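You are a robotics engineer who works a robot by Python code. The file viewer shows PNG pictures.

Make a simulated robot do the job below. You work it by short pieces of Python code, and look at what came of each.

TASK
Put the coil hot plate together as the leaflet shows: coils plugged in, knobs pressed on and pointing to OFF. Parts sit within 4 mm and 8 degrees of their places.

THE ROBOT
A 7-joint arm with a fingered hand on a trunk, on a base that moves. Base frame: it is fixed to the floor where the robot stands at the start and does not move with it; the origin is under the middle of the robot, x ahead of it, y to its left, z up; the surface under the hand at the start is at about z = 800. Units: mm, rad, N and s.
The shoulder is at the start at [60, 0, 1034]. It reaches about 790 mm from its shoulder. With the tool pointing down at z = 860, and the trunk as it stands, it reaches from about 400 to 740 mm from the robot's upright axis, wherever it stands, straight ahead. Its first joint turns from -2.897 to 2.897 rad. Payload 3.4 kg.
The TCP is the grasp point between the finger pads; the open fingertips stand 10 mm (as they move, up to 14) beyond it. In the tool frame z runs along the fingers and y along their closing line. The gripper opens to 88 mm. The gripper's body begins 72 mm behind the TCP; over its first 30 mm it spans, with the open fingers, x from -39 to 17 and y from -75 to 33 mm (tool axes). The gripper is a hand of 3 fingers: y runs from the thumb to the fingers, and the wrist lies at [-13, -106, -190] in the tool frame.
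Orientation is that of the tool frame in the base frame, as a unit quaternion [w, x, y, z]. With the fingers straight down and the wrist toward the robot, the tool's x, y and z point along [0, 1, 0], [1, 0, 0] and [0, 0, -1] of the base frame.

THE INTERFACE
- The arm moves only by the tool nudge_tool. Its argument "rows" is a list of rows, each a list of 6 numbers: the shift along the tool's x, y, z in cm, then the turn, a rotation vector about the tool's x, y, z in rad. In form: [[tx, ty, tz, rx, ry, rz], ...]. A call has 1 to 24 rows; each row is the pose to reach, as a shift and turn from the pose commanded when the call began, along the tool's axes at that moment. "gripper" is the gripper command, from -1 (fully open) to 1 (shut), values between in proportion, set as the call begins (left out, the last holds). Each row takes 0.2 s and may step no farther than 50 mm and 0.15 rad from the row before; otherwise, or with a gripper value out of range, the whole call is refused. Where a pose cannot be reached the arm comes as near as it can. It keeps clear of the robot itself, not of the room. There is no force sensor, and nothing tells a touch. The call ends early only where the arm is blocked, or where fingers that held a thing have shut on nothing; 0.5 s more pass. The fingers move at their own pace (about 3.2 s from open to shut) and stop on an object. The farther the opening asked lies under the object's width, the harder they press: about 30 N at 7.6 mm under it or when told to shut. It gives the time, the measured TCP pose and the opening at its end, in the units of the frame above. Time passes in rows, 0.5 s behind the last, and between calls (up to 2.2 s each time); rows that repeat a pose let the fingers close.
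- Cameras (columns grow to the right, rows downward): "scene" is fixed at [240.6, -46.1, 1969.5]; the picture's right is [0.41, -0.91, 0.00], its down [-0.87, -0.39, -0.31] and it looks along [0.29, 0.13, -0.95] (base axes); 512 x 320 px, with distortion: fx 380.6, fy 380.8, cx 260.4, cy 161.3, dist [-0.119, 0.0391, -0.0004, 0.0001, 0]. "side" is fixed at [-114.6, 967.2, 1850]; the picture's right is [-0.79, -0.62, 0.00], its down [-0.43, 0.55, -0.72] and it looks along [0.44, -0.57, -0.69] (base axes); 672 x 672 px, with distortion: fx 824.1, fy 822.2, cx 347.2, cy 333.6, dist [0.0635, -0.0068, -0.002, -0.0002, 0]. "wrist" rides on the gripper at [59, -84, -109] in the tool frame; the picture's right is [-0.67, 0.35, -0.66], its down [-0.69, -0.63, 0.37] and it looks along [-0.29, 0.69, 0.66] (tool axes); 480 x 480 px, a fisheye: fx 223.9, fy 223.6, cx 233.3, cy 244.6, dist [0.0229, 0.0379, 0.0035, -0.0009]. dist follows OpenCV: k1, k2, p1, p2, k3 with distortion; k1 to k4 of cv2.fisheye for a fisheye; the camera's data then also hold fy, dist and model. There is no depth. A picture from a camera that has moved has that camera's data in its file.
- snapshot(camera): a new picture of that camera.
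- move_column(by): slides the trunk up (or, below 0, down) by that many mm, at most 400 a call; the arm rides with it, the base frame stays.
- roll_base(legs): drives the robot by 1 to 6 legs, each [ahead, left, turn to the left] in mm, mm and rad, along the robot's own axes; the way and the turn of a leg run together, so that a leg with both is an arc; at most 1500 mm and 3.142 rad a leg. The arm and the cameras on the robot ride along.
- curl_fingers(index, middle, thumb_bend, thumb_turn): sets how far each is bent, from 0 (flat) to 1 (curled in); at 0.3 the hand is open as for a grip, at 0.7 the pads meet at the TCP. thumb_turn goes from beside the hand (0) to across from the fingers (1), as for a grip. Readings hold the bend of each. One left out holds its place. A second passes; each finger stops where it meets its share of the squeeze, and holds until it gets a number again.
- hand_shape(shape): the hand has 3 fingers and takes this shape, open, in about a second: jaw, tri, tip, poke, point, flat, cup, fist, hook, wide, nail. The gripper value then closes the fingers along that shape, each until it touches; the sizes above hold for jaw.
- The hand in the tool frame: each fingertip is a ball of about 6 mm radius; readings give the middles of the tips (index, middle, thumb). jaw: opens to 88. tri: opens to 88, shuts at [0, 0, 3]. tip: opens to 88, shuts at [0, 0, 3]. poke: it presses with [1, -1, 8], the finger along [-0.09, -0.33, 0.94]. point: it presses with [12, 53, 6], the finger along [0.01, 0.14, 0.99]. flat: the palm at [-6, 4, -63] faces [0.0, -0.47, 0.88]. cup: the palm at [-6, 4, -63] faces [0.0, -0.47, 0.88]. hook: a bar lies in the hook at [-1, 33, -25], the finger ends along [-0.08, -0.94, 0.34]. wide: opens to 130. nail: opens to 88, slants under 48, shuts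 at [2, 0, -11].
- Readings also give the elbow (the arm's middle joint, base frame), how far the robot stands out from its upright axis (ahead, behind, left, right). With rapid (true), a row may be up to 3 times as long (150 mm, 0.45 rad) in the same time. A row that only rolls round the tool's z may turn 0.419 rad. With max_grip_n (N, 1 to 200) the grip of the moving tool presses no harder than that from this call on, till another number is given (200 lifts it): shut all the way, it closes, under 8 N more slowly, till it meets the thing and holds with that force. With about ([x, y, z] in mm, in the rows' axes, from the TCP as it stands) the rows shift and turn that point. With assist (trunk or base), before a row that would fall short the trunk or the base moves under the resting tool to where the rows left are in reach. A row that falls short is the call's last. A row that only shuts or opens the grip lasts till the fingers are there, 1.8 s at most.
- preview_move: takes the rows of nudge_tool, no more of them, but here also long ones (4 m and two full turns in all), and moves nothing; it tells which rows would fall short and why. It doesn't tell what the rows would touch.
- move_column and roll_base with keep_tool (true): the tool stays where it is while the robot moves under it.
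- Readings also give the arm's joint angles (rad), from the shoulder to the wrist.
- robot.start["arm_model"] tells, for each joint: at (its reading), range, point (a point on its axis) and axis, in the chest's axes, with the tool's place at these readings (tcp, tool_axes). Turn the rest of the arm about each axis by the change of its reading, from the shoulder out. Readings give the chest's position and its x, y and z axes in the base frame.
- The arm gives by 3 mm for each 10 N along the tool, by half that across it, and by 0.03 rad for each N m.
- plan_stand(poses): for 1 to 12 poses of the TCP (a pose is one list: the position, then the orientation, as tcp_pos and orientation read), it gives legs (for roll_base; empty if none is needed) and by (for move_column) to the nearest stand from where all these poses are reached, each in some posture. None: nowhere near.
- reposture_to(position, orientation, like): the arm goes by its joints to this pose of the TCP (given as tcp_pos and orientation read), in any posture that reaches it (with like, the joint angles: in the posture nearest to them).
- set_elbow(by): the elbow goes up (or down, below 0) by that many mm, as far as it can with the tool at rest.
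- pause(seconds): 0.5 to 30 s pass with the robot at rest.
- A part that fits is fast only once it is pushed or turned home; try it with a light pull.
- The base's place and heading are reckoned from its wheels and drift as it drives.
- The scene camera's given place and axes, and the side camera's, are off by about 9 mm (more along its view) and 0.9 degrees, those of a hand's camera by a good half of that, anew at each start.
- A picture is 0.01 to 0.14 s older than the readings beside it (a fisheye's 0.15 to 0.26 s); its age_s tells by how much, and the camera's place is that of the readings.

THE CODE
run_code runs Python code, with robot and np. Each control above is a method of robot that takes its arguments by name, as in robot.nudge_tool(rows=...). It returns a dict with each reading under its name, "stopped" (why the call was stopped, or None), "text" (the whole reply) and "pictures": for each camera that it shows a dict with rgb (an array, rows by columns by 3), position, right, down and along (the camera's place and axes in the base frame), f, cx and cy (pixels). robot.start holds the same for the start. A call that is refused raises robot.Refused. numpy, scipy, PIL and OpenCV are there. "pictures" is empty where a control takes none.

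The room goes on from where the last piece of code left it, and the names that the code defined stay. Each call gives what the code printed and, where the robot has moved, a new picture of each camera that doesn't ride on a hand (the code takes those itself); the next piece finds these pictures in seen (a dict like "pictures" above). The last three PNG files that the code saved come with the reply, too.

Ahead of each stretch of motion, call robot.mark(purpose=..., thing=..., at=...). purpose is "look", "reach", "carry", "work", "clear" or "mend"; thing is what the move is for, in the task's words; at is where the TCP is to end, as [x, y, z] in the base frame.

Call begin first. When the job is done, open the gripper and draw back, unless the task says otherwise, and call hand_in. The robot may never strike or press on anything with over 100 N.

Request:
begin()

```text
The code runs in /workdir/runs/start0.
time_s: 0.0
tcp_pos: [387.2, -242.3, 1129.4]
orientation: [0.0, 0.707, 0.707, 0.001]
grip_width: 87.7
shape: jaw
bend: [0.3, 0.3, 0.3, 0.97]
fingertips: [[4.8, 49.4, 1.7], [-9.1, 49.6, 2.5], [0.7, -49.4, 1.3]]
joint angles: [0.813, -0.026, -0.044, 1.63, 0.524, 1.136, -0.984]
elbow: [78.6, -20.5, 1296.5]
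trunk travel left (down, up): [-507.0, 83.0]
robot x, y, heading: [0.2, 3.6, 0.004]
stands out: [451.0, 245.0, 237.0, 306.0]
chest position: [-1.5, 0.0, 1034.4]
chest axes: [[1.0, 0.0, 0.0006], [0.0, 1.0, -0.0002], [-0.0006, 0.0002, 1.0]]
at 0 s; pictures: scene, side
```

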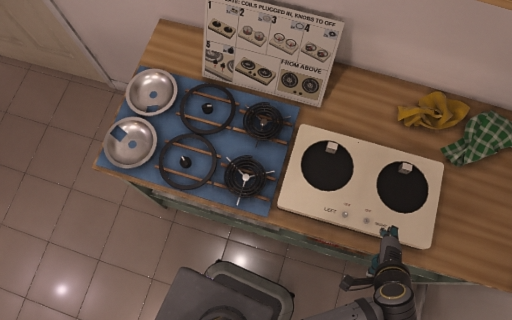

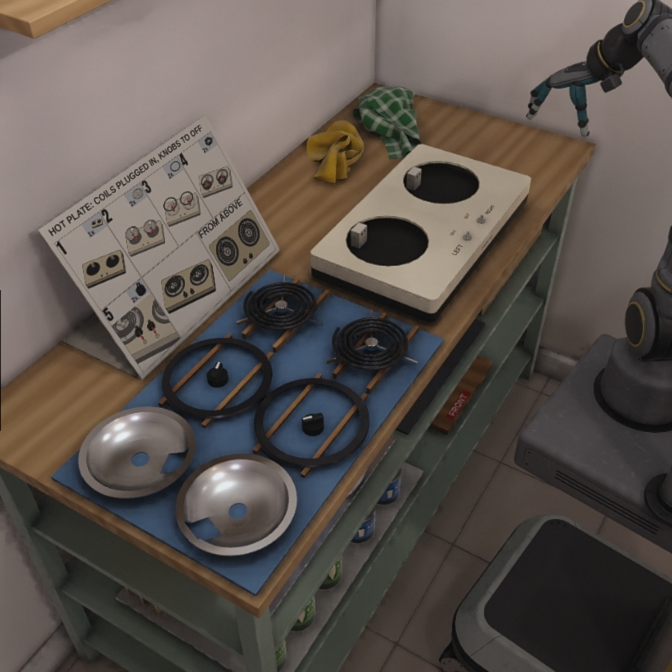

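```python
import numpy as np, cv2
from PIL import Image
print(robot.start.keys())
print(robot.start['text'])
print(robot.start['arm_model'])
P={}
for c in ['scene','side','wrist']:
    r=robot.snapshot(camera=c)
    p=r['pictures'][c]; P[c]=p
    print(c,{k:v for k,v in p.items() if k!='rgb'})
    Image.fromarray(p['rgb']).save(f'{c}0.png')
def crop(p,box,s,name):
    im=p['rgb'] if isinstance(p,dict) else p
    x0,y0,x1,y1=box
    c=cv2.resize(im[y0:y1,x0:x1],None,fx=s,fy=s,interpolation=cv2.INTER_CUBIC)
    Image.fromarray(c).save(name)
crop(P['side'],(30,105,290,385),4,'a.png')
crop(P['scene'],(190,0,355,115),7,'b.png')
```

```text
dict_keys(['stopped', 'text', 'time_s', 'tcp_pos', 'orientation', 'grip_width', 'shape', 'bend', 'fingertips', 'joint angles', 'elbow', 'trunk travel left (down, up)', 'robot x, y, heading', 'stands out', 'chest position', 'chest axes', 'pictures', 'arm_model'])
time_s: 0.0
tcp_pos: [387.2, -242.3, 1129.4]
orientation: [0.0, 0.707, 0.707, 0.001]
grip_width: 87.7
shape: jaw
bend: [0.3, 0.3, 0.3, 0.97]
fingertips: [[4.8, 49.4, 1.7], [-9.1, 49.6, 2.5], [0.7, -49.4, 1.3]]
joint angles: [0.813, -0.026, -0.044, 1.63, 0.524, 1.136, -0.984]
elbow: [78.6, -20.5, 1296.5]
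trunk travel left (down, up): [-507.0, 83.0]
robot x, y, heading: [0.2, 3.6, 0.004]
stands out: [451.0, 245.0, 237.0, 306.0]
chest position: [-1.5, 0.0, 1034.4]
chest axes: [[1.0, 0.0, 0.0006], [0.0, 1.0, -0.0002], [-0.0006, 0.0002, 1.0]]
{'at': [0.8128, -0.02531, -0.04381, 1.63066, 0.52412, 1.13569, -0.98402], 'range': [[-2.86234, 2.86234], [-1.46608, 2.05949], [-2.56563, 2.56563], [0.03491, 2.56563], [-2.86234, 2.86234], [-2.00713, 2.00713], [-3.00197, 3.00197]], 'point': [[60.5, -0.2, -153.2], [60.6, -0.2, 0.3], [59.3, 1.2, 78.4], [78.6, -21.3, 261.5], [144.5, -97.3, 292.2], [282.7, -256.8, 284.8], [324.8, -256.8, 228.9]], 'axis': [[-0.0006, 0.0002, -1.0], [0.7262, 0.6874, -0.0003], [-0.0168, 0.0182, 0.9997], [0.7556, 0.655, 0.0008], [0.6546, -0.7552, -0.035], [0.6654, 0.5536, 0.5008], [0.6013, 0.0001, -0.799]], 'slides': [False, False, False, False, False, False, False], 'tcp': [388.5, -244.1, 95.0], 'tool_axes': [[0.0, 1.0, 0.0001], [1.0, 0.0, -0.0006], [-0.0006, 0.0001, -1.0]]}
scene {'position': array([ 240.6,  -46.1, 1969.5]), 'right': array([ 0.4085, -0.9128,  0.    ]), 'down': array([-0.8667, -0.3879, -0.3135]), 'along': array([ 0.2862,  0.1281, -0.9496]), 'f': 380.6, 'cx': 260.4, 'cy': 161.3, 'fy': 380.8, 'dist': array([-1.19e-01,  3.91e-02, -4.00e-04,  1.00e-04,  0.00e+00]), 'model': 'radial', 'age_s': 0.048}
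side {'position': array([-114.6,  967.2, 1850. ]), 'right': array([-0.7873, -0.6166,  0.    ]), 'down': array([-0.4282,  0.5468, -0.7195]), 'along': array([ 0.4436, -0.5665, -0.6945]), 'f': 824.1, 'cx': 347.2, 'cy': 333.6, 'fy': 822.2, 'dist': array([ 0.0635, -0.0068, -0.002 , -0.0002,  0.    ]), 'model': 'radial', 'age_s': 0.043}
wrist {'position': array([ 303.2, -184.6, 1238.5]), 'right': array([ 0.3483, -0.6694,  0.6562]), 'down': array([-0.6306, -0.6853, -0.3644]), 'along': array([ 0.6937, -0.2869, -0.6607]), 'f': 223.9, 'cx': 233.3, 'cy': 244.6, 'fy': 223.6, 'dist': array([ 0.0229,  0.0379,  0.0035, -0.0009]), 'model': 'fisheye', 'age_s': 0.244}
at 0 s; pictures: wrist0.png, a.png, b.png
```

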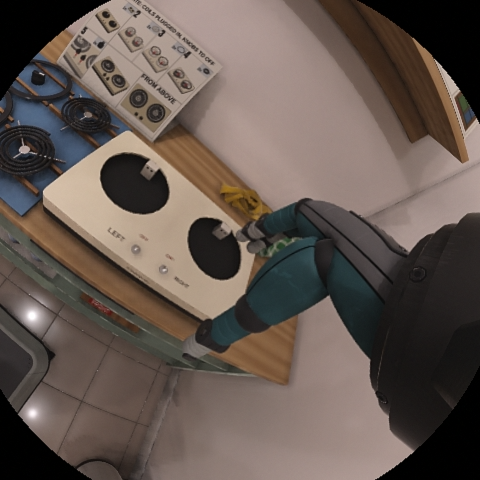

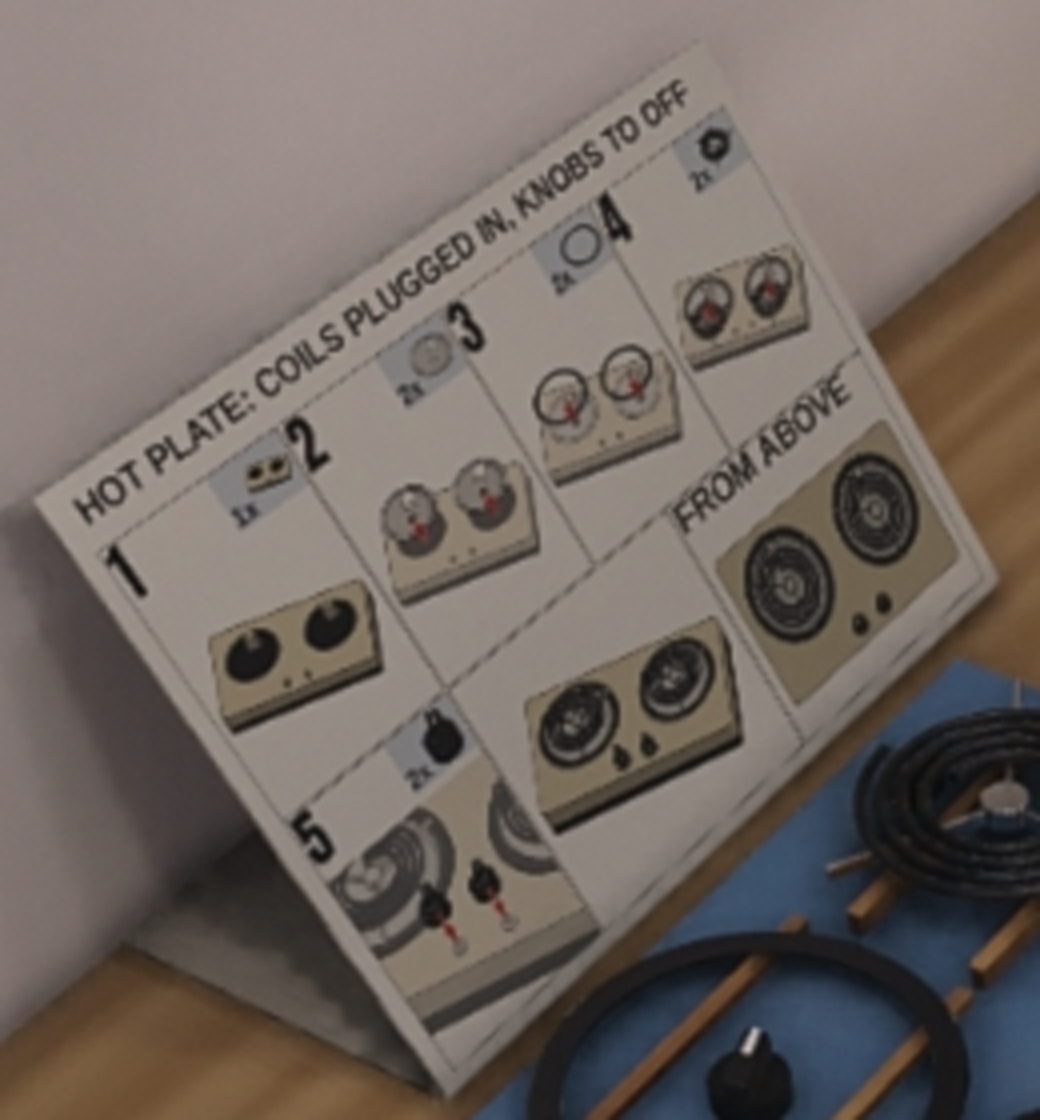

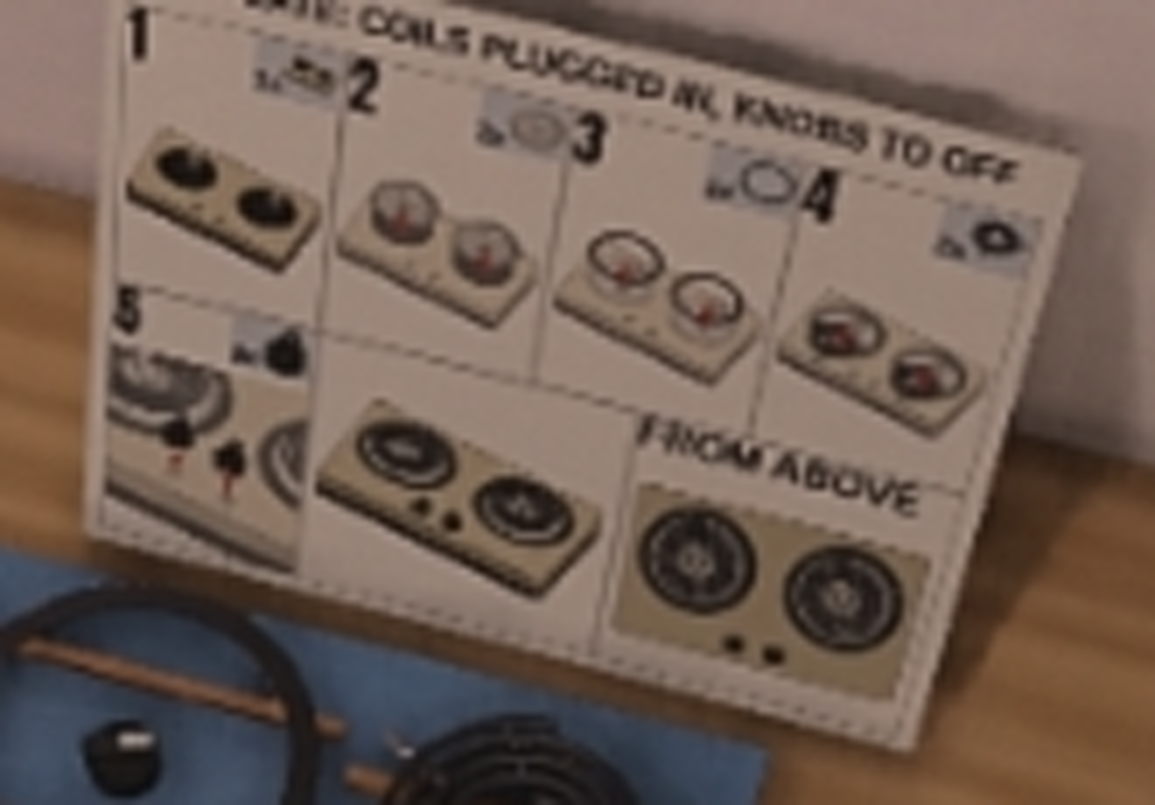

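```python
def avg(c,n=8):
    ps=[robot.snapshot(camera=c)['pictures'][c] for i in range(n)]
    p=dict(ps[-1]); p['rgb']=np.mean([q['rgb'].astype(float) for q in ps],0).round().astype(np.uint8)
    print(np.std([q['rgb'].astype(float) for q in ps],0).mean())
    return p
S0=avg('side'); C0=avg('scene'); W0=avg('wrist')
def crop(p,box,s,name,g=1.0):
    im=p['rgb'] if isinstance(p,dict) else p
    x0,y0,x1,y1=box
    c=cv2.resize(im[y0:y1,x0:x1],None,fx=s,fy=s,interpolation=cv2.INTER_CUBIC)
    c=(255*(c/255.)**g).astype(np.uint8)
    Image.fromarray(c).save(name)
crop(S0,(225,265,435,395),6,'a.png',0.6)
crop(S0,(60,390,310,570),5,'b.png',0.8)
crop(S0,(300,135,540,325),5,'c.png',0.8)
```

```text
0.6910107897050499
0.690855402476825
3.8013337902102324
at 0 s; pictures: a.png, b.png, c.png
```

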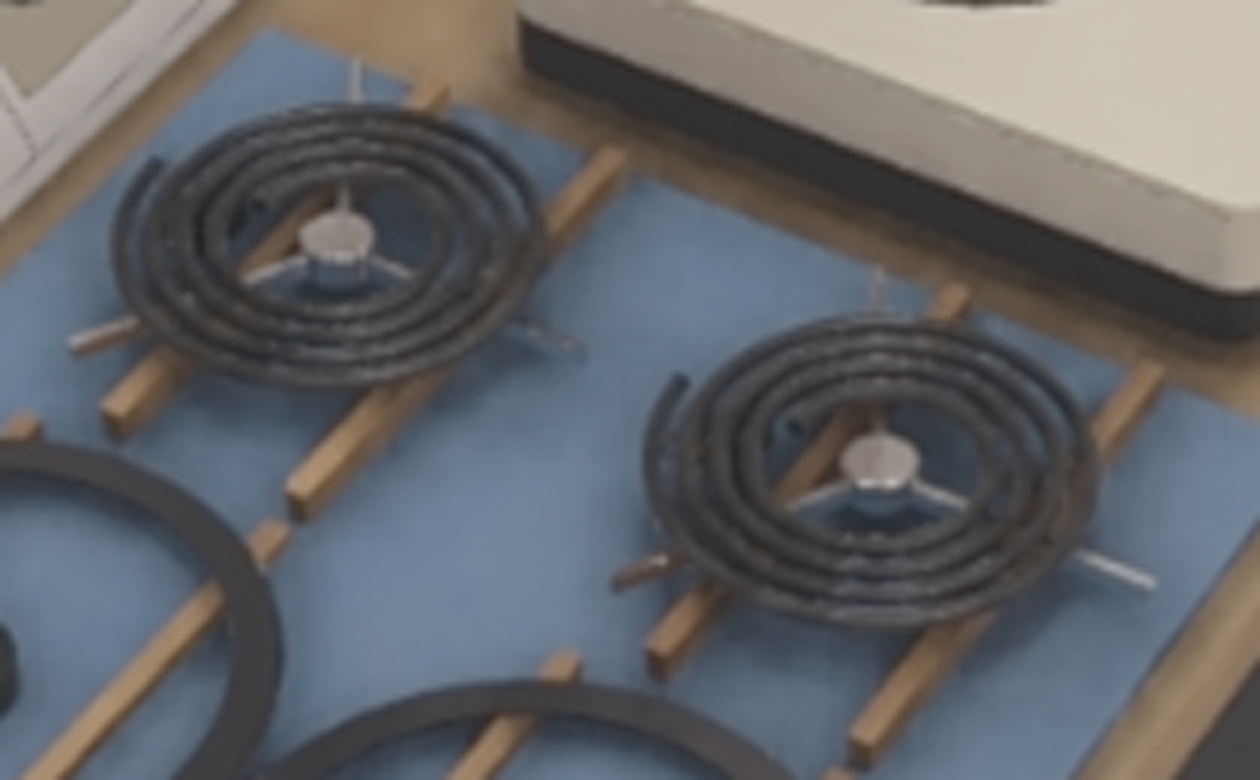

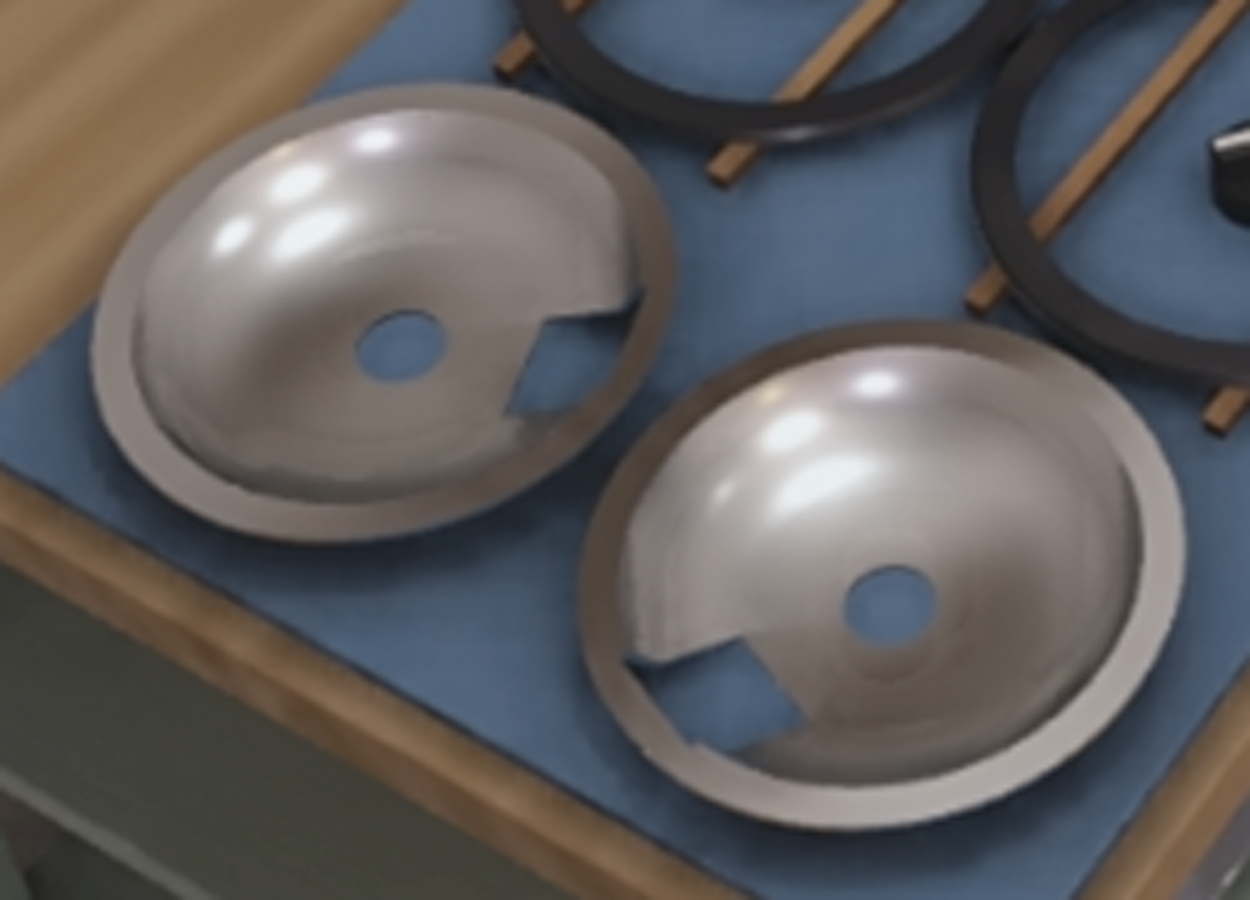

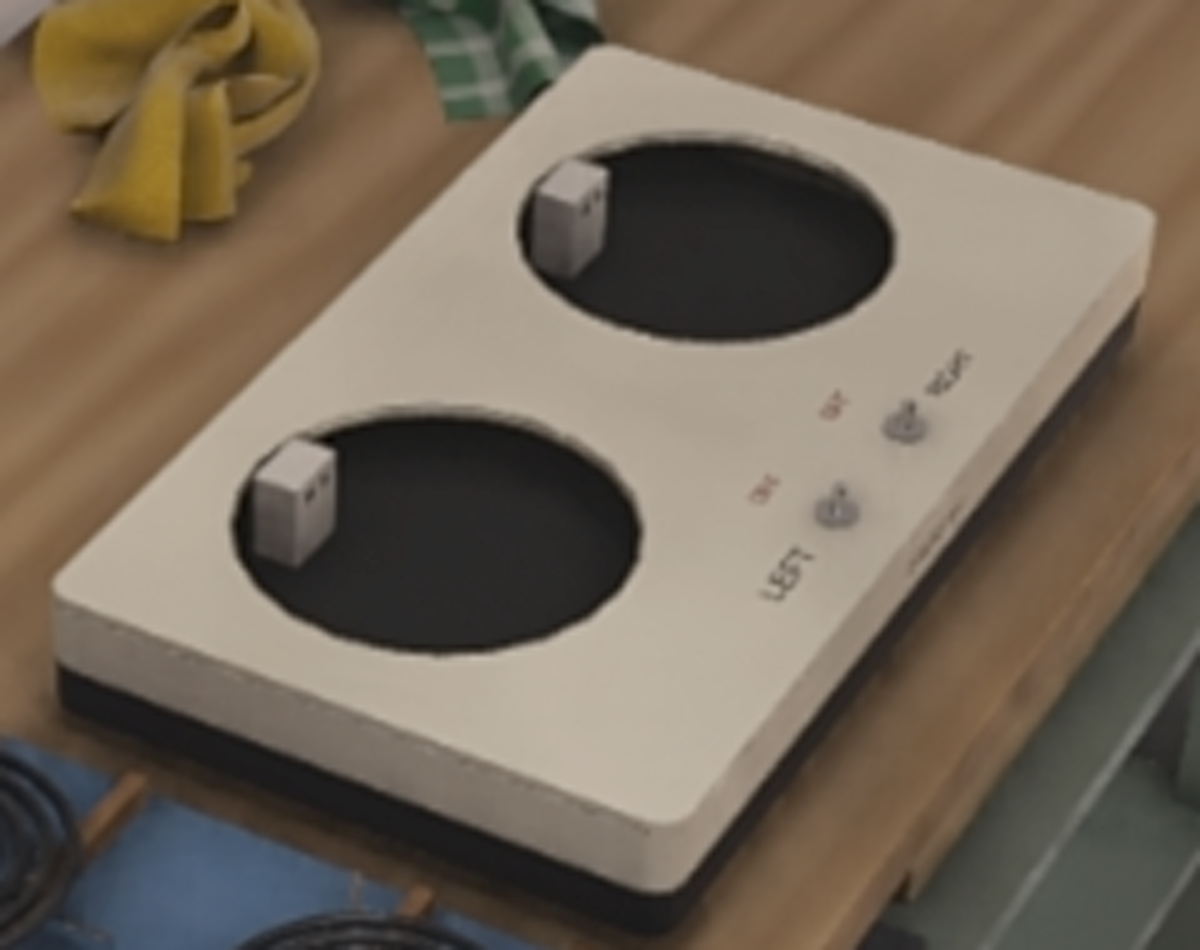

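```python
crop(C0,(90,55,310,225),6,'a.png',0.7)
crop(C0,(265,115,455,255),7,'b.png',0.8)
crop(S0,(150,325,380,480),6,'c.png',0.55)
```

```text
at 0 s; pictures: a.png, b.png, c.png
```

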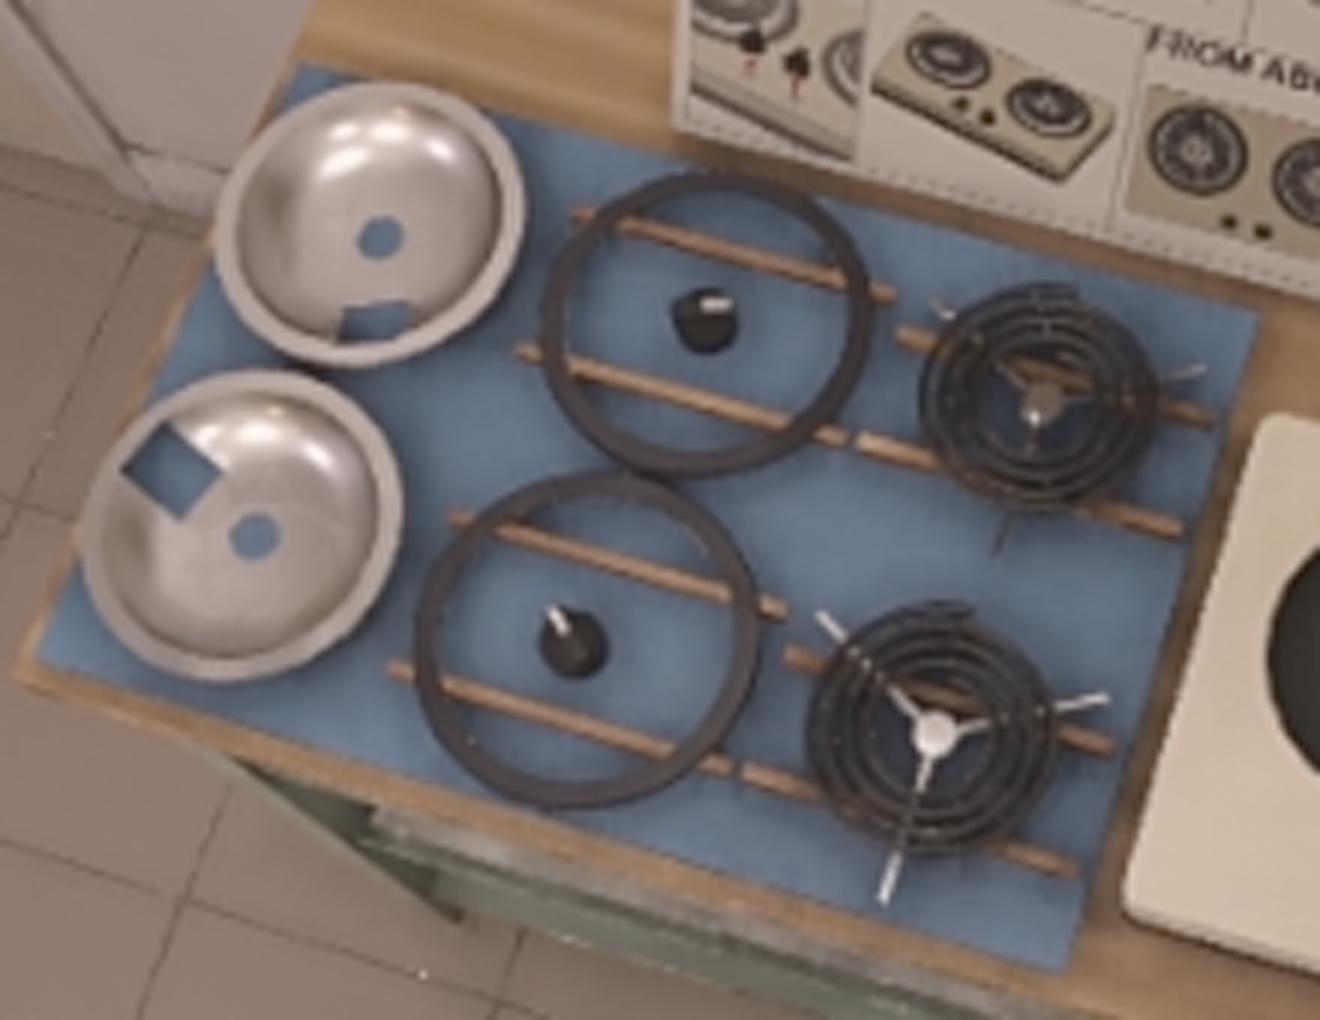

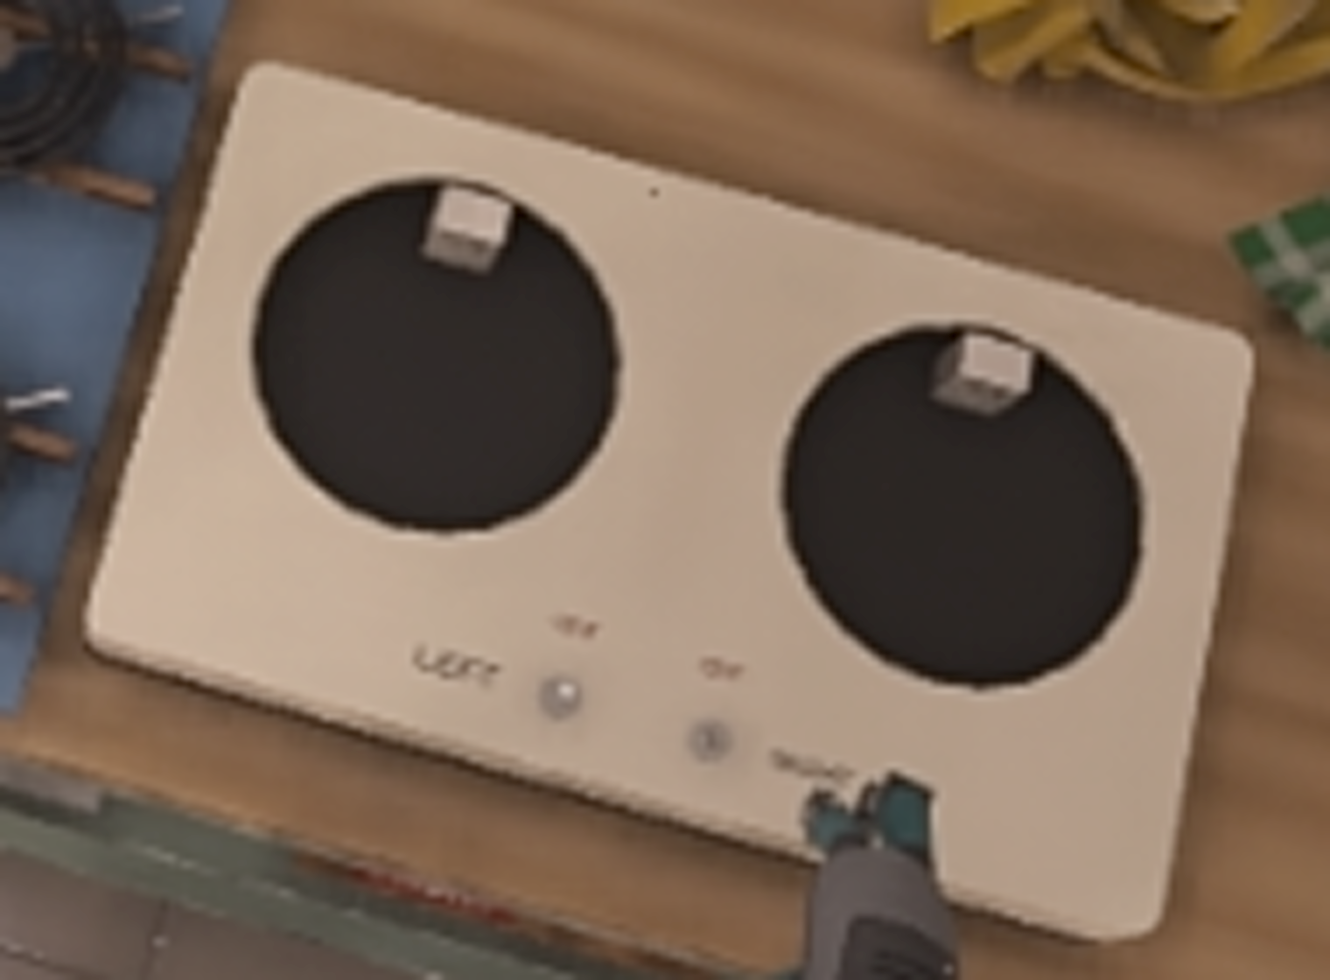

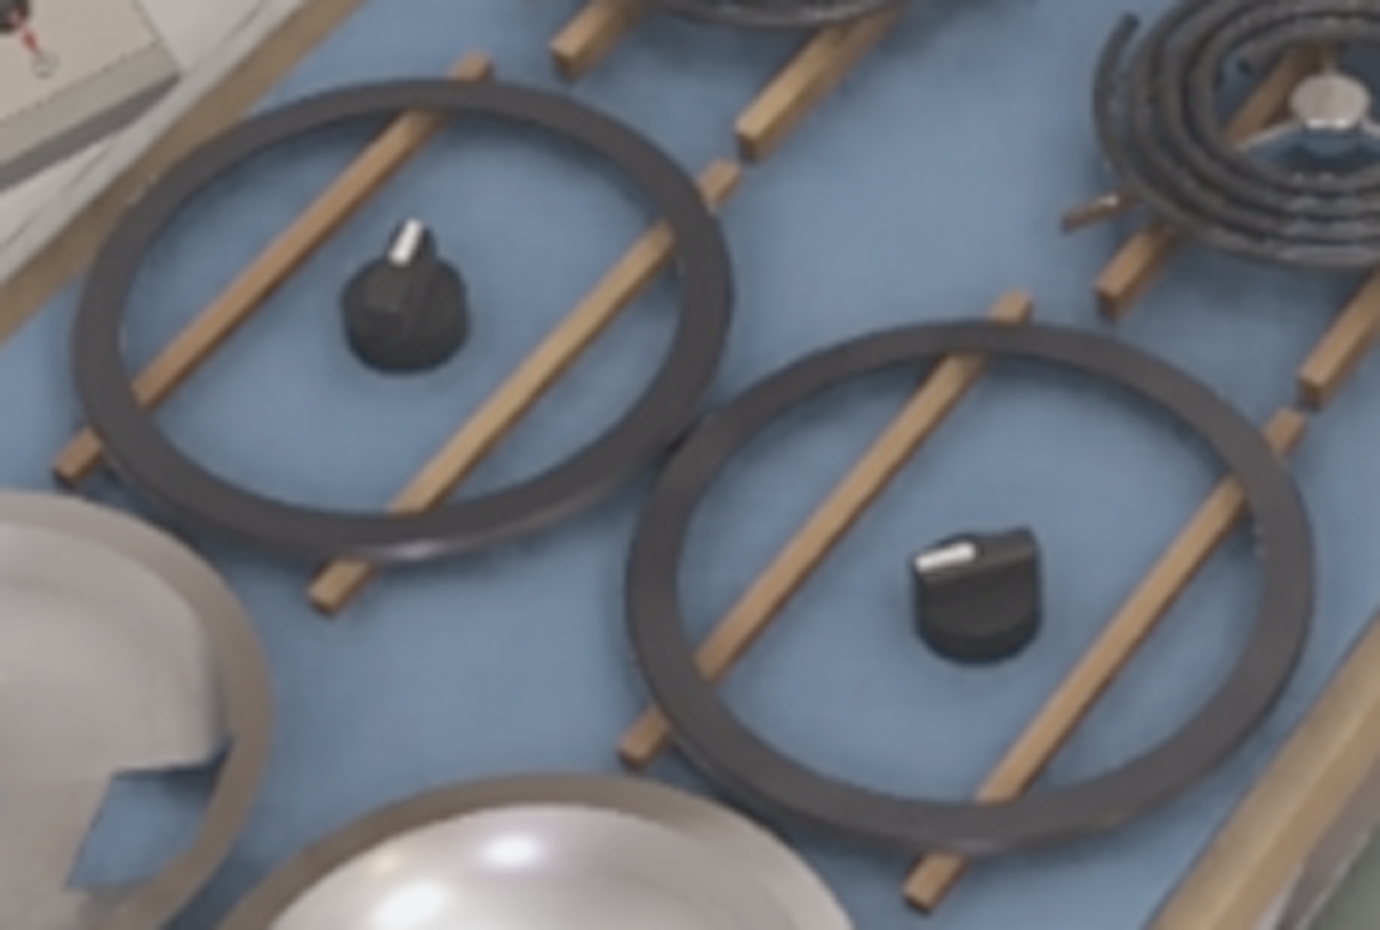

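```python
crop(W0,(0,0,270,320),4,'a.png',0.7)
src=np.float32([[38.5,229],[205,115],[279.5,250],[141.5,380]])
dst=np.float32([[0,0],[1500,0],[1500,1000],[0,1000]])
H=cv2.getPerspectiveTransform(src,dst)
w=cv2.warpPerspective(S0['rgb'],H,(1500,1000),flags=cv2.INTER_CUBIC)
Image.fromarray(np.clip(255*(w/190.)**0.8,0,255).astype(np.uint8)).save('b.png')
```

```text
at 0 s; pictures: a.png, b.png
```

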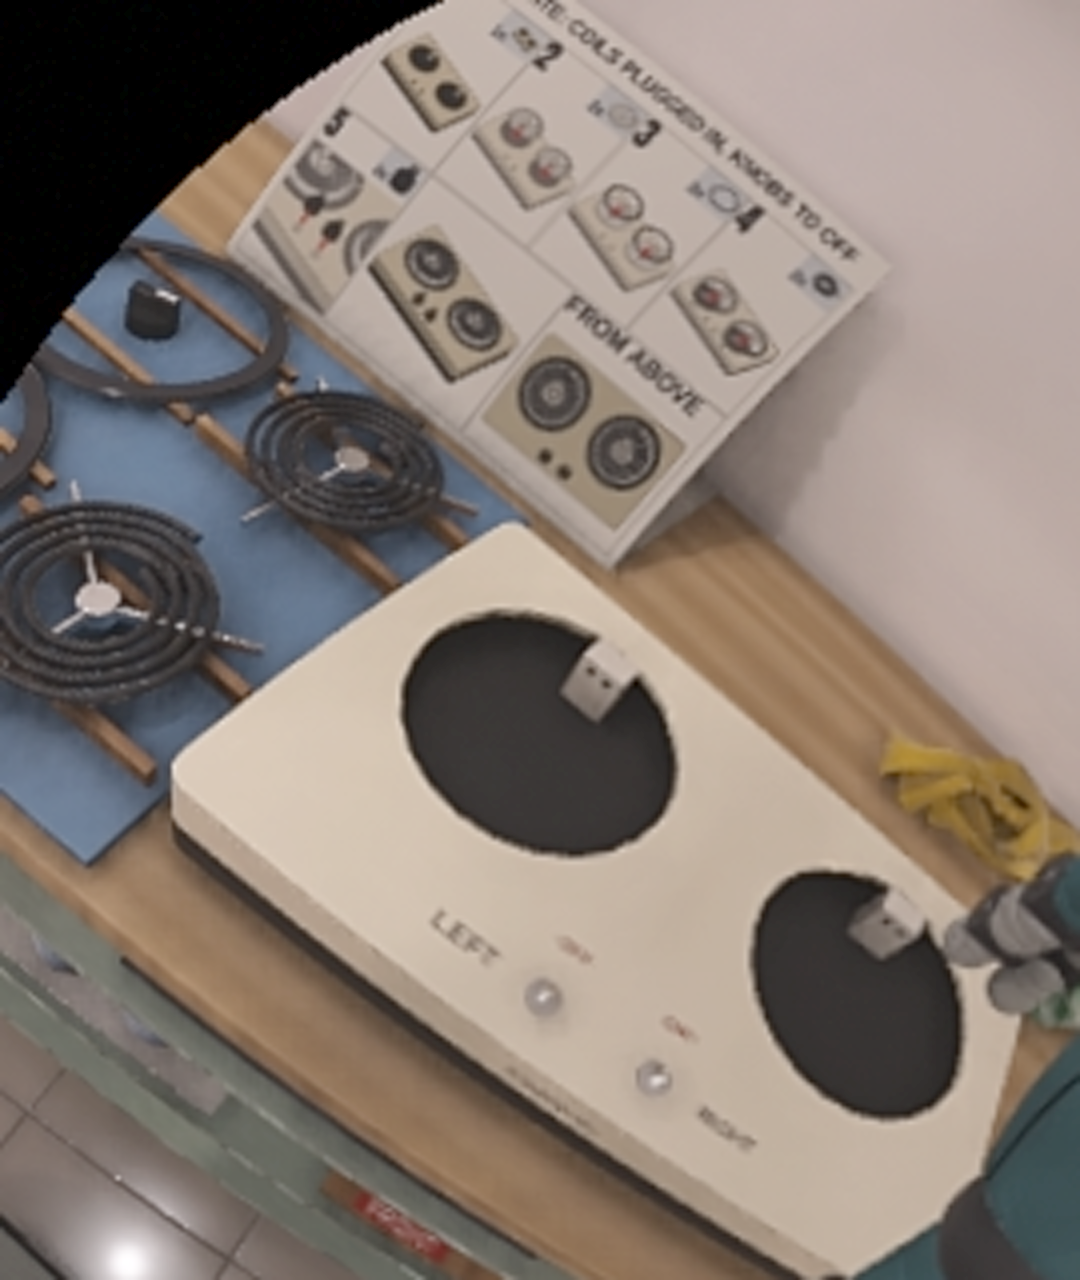

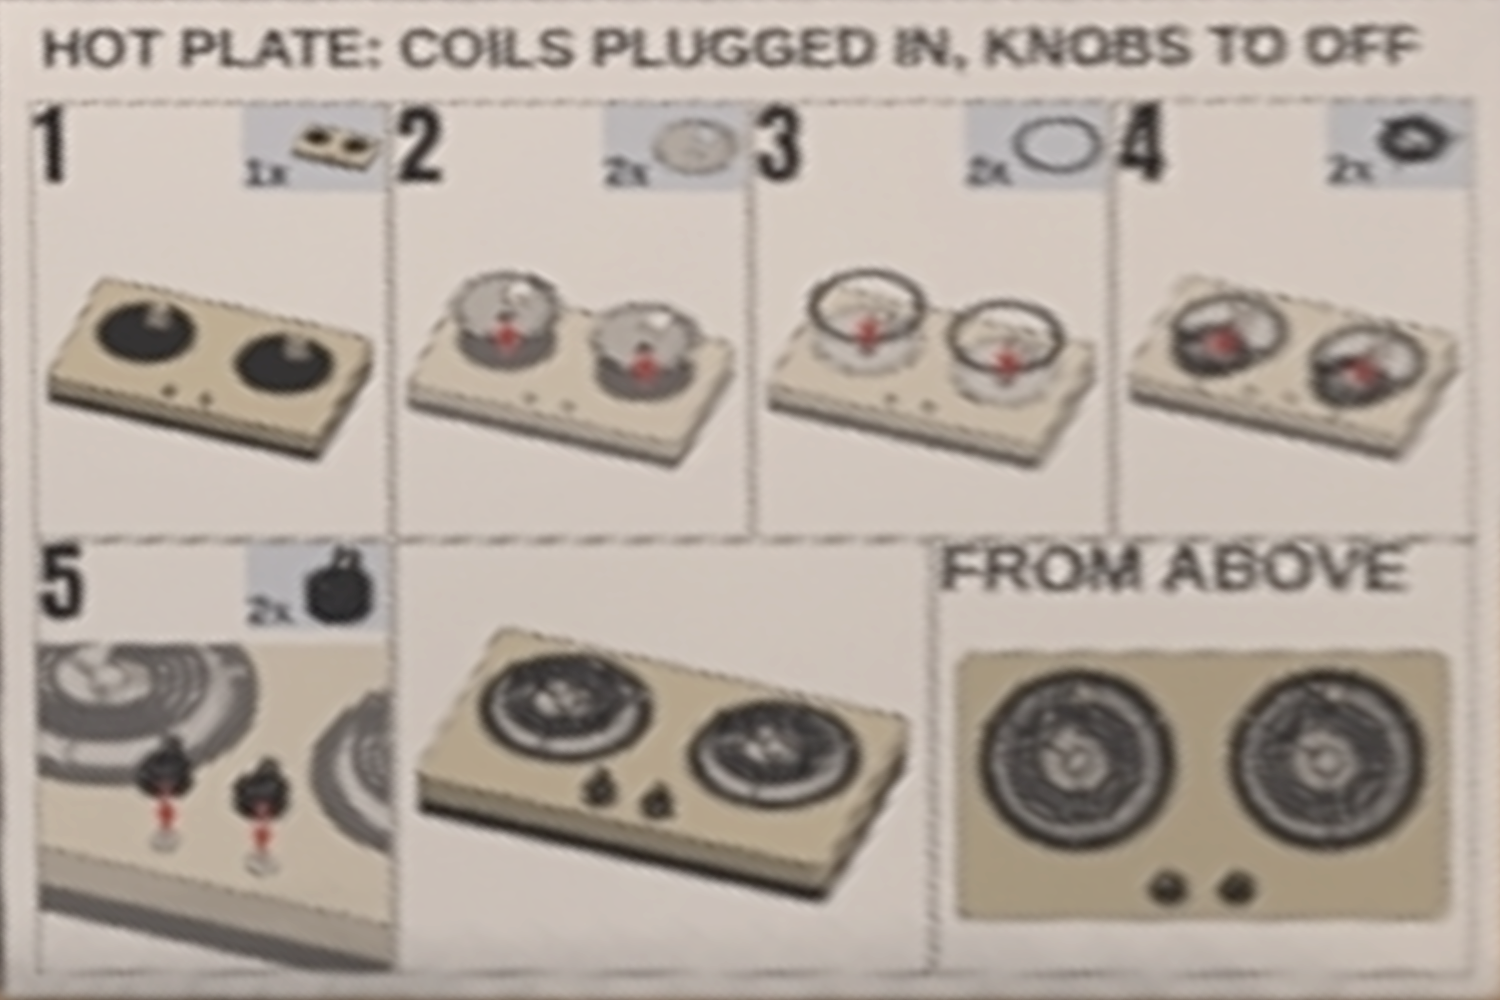

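```python
from scipy.spatial.transform import Rotation as Rot
from scipy.optimize import least_squares
np.set_printoptions(precision=2,suppress=True,linewidth=160)
class Cam:
    def __init__(s,p):
        s.pos=np.array(p['position'],float)
        R=np.array([p['right'],p['down'],p['along']],float).T
        u,_,vt=np.linalg.svd(R); s.R=u@vt
        s.K=np.array([[p['f'],0,p['cx']],[0,p['fy'],p['cy']],[0,0,1.]]); s.d=np.array(p['dist'],float); s.fish=p['model']=='fisheye'
    def adj(s,x):
        import copy
        c=copy.copy(s); c.pos=s.pos+s.R@np.array(x[:3]); c.R=s.R@Rot.from_rotvec(np.radians(x[3:6])).as_matrix(); return c
    def proj(s,X):
        X=np.atleast_2d(np.array(X,float)); Y=(X-s.pos)@s.R
        if s.fish:
            r=np.hypot(Y[:,0],Y[:,1])+1e-12; t=np.arctan2(r,Y[:,2]); k=s.d
            td=t*(1+k[0]*t**2+k[1]*t**4+k[2]*t**6+k[3]*t**8); x=Y[:,0]/r*td; y=Y[:,1]/r*td
        else:
            a=Y[:,0]/Y[:,2]; b=Y[:,1]/Y[:,2]; r2=a*a+b*b; k1,k2,p1,p2,k3=s.d
            q=1+k1*r2+k2*r2**2+k3*r2**3
            x=a*q+2*p1*a*b+p2*(r2+2*a*a); y=b*q+p1*(r2+2*b*b)+2*p2*a*b
        return np.c_[x*s.K[0,0]+s.K[0,2],y*s.K[1,1]+s.K[1,2]]
    def ray(s,uv):
        uv=np.atleast_2d(np.array(uv,float))
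        if s.fish:
            x=(uv[:,0]-s.K[0,2])/s.K[0,0]; y=(uv[:,1]-s.K[1,2])/s.K[1,1]; td=np.hypot(x,y)+1e-12
            T=np.linspace(0,1.6,4000);k=s.d; t=np.interp(td,T*(1+k[0]*T**2+k[1]*T**4+k[2]*T**6+k[3]*T**8),T)
            v=np.c_[x/td*np.sin(t),y/td*np.sin(t),np.cos(t)]
        else:
            n=cv2.undistortPointsIter(uv.reshape(-1,1,2),s.K,s.d,None,None,(3,50,1e-9)).reshape(-1,2) if hasattr(cv2,'undistortPointsIter') else cv2.undistortPoints(uv.reshape(-1,1,2),s.K,s.d).reshape(-1,2)
            v=np.c_[n,np.ones(len(n))]; v/=np.linalg.norm(v,axis=1)[:,None]
        return v@s.R.T
    def onz(s,uv,z):
        v=s.ray(uv); return s.pos+v*((z-s.pos[2])/v[:,2])[:,None]
def tri(obs):
    A=np.zeros((3,3));b=np.zeros(3)
    for c,uv in obs:
        v=c.ray(uv)[0]; M=np.eye(3)-np.outer(v,v); A+=M; b+=M@c.pos
    X=np.linalg.solve(A,b); return X,[float(np.linalg.norm(c.proj(X)[0]-uv).round(2)) for c,uv in obs]
def un(o,s): return lambda X,Y: np.array([o[0]+(X+.5)/s-.5,o[1]+(Y+.5)/s-.5])
cS,cC,cW=Cam(S0),Cam(C0),Cam(W0)
sa=un((225,265),6); sb=un((60,390),5); sc=un((300,135),5); sd=un((150,325),6)
ca=un((90,55),6); cb=un((265,115),7); wa=un((0,0),4)
F={
'shaftL':dict(S=sc(837,512),C=cb(560,695),W=wa(543,998)),
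'shaftR':dict(S=sc(905,427),C=cb(710,741),W=wa(654,1078)),
'offL':dict(S=sc(764,490),C=cb(575,627),W=wa(575,949)),
'offR':dict(S=sc(834,405),C=cb(722,668),W=wa(680,1029)),
'sockL':dict(S=sc(297,463),C=cb(474,212),W=wa(612,660)),
'sockR':dict(S=sc(574,182),C=cb(996,361),W=wa(898,909)),
'hubN':dict(S=sa(880,461),C=ca(934,735),W=wa(97,598)),
'hubF':dict(S=sa(337,235),C=ca(1043,399),W=wa(351,458)),
'holeN':dict(S=sb(890,605),C=ca(254,537)),
'holeF':dict(S=sb(401,346),C=ca(380,238)),
'markN':dict(S=sd(945,557),C=ca(557,620)),
'markF':dict(S=sd(407,242),C=ca(717,304),W=wa(166,297)),
'matFR':dict(S=sa(268,28),C=ca(1260,316)),
'matNR':dict(S=np.array([442.5,337.]),C=ca(1064,971),W=wa(88,863)),
'matNL':dict(S=np.array([254,593.5]),C=ca(33,660)),
'matFL':dict(S=np.array([52,477.]),C=ca(302,63)),
'armN0':dict(S=sa(1155,584),C=ca(884,902)),
'armN1':dict(S=sa(878,268),C=ca(1108,697),W=wa(262,648)),
'armN2':dict(S=sa(615,578),C=ca(820,615),W=wa(74,483)),
'armF0':dict(S=sa(585,346),C=ca(997,552),W=wa(243,520)),
'armF1':dict(S=sa(357,60),C=ca(1205,370),W=wa(477,511)),
'armF2':dict(S=sa(70,342),C=ca(932,301),W=wa(320,379)),
'leafBR':dict(S=np.array([279.5,250]),C=un((190,0),7)(912,750),W=wa(612,568)),
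'leafBL':dict(S=np.array([141.5,380]),C=un((190,0),7)(85,535),W=wa(227,247)),
'leafTR':dict(S=np.array([205,115.]),C=un((190,0),7)(1083,156),W=wa(892,266)),
}
cams=dict(S=cS,C=cC,W=cW)
for k,o in F.items():
    print(k,*tri([(cams[c],u) for c,u in o.items()]))
```

```text
shaftL [ 507.18 -187.15  869.24] [6.06, 5.9, 4.84]
shaftR [ 516.14 -251.88  867.55] [5.93, 5.48, 4.71]
offL [ 537.74 -182.59  868.74] [5.98, 5.63, 4.53]
offR [ 546.82 -246.91  867.58] [6.11, 5.59, 4.47]
sockL [689.25 -77.43 875.29] [6.47, 6.17, 4.37]
sockR [ 722.16 -311.51  869.83] [6.95, 6.04, 4.93]
hubN [499.68 128.36 833.7 ] [5.57, 5.35, 3.95]
hubF [691.93 153.35 834.33] [6.09, 5.91, 4.01]
holeN [459.87 517.76 805.96] [8.59, 3.89]
holeF [647.96 542.17 807.87] [8.81, 4.01]
markN [479.98 331.97 832.69] [8.05, 4.11]
markF [670.97 338.69 835.92] [6.05, 5.71, 3.94]
matFR [807.02  63.28 803.99] [7.41, 4.36]
matNR [418.8   19.44 809.11] [5.17, 5.5, 4.54]
matNL [349.48 599.15 800.72] [7.92, 3.33]
matFL [732.41 646.06 803.26] [9.76, 4.17]
armN0 [416.02 112.27 822.49] [7.51, 4.27]
armN1 [554.9   56.76 828.87] [5.77, 5.8, 4.4]
armN2 [534.76 210.37 829.21] [6.31, 5.55, 3.62]
armF0 [603.08 140.75 829.39] [5.94, 6.04, 4.46]
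armF1 [746.74  81.69 828.46] [5.69, 5.77, 4.06]
armF2 [726.09 234.48 828.29] [5.25, 5.07, 3.44]
leafBR [829.91   6.91 804.78] [7.04, 6.01, 3.26]
leafBL [774.63 424.51 805.02] [7.11, 5.33, 2.77]
leafTR [ 976.68   27.81 1067.52] [7.77, 6.94, 3.75]
at 0 s; pictures: none, as the robot has not moved
```

```python
def Rq(q): return Rot.from_quat([q[1],q[2],q[3],q[0]]).as_matrix()
st=robot.start
def tips(r): return np.array(r['tcp_pos'])+np.array(r['fingertips'])@Rq(r['orientation']).T
print(tips(st)); print(cS.proj(tips(st)),cC.proj(tips(st)),cW.proj(tips(st)))
crop(S0,(510,50,630,150),9,'a.png',0.7)
crop(W0,(170,200,300,370),7,'b.png',0.7)
crop(C0,(330,210,430,320),9,'c.png',0.7)
r=robot.snapshot(camera='wrist'); print(r.keys(), r['text'])
```

```text
[[ 436.6  -237.5  1127.78]
 [ 436.8  -251.4  1126.96]
 [ 337.8  -241.6  1128.03]]
[[526.79 115.75]
 [530.63 112.89]
 [580.58 132.77]] [[375.31 237.21]
 [381.03 239.66]
 [361.9  280.16]] [[244.68 235.32]
 [255.01 247.22]
 [192.65 349.32]]
dict_keys(['stopped', 'text', 'taken', 'pictures']) taken
at 0 s; pictures: a.png, b.png, c.png
```

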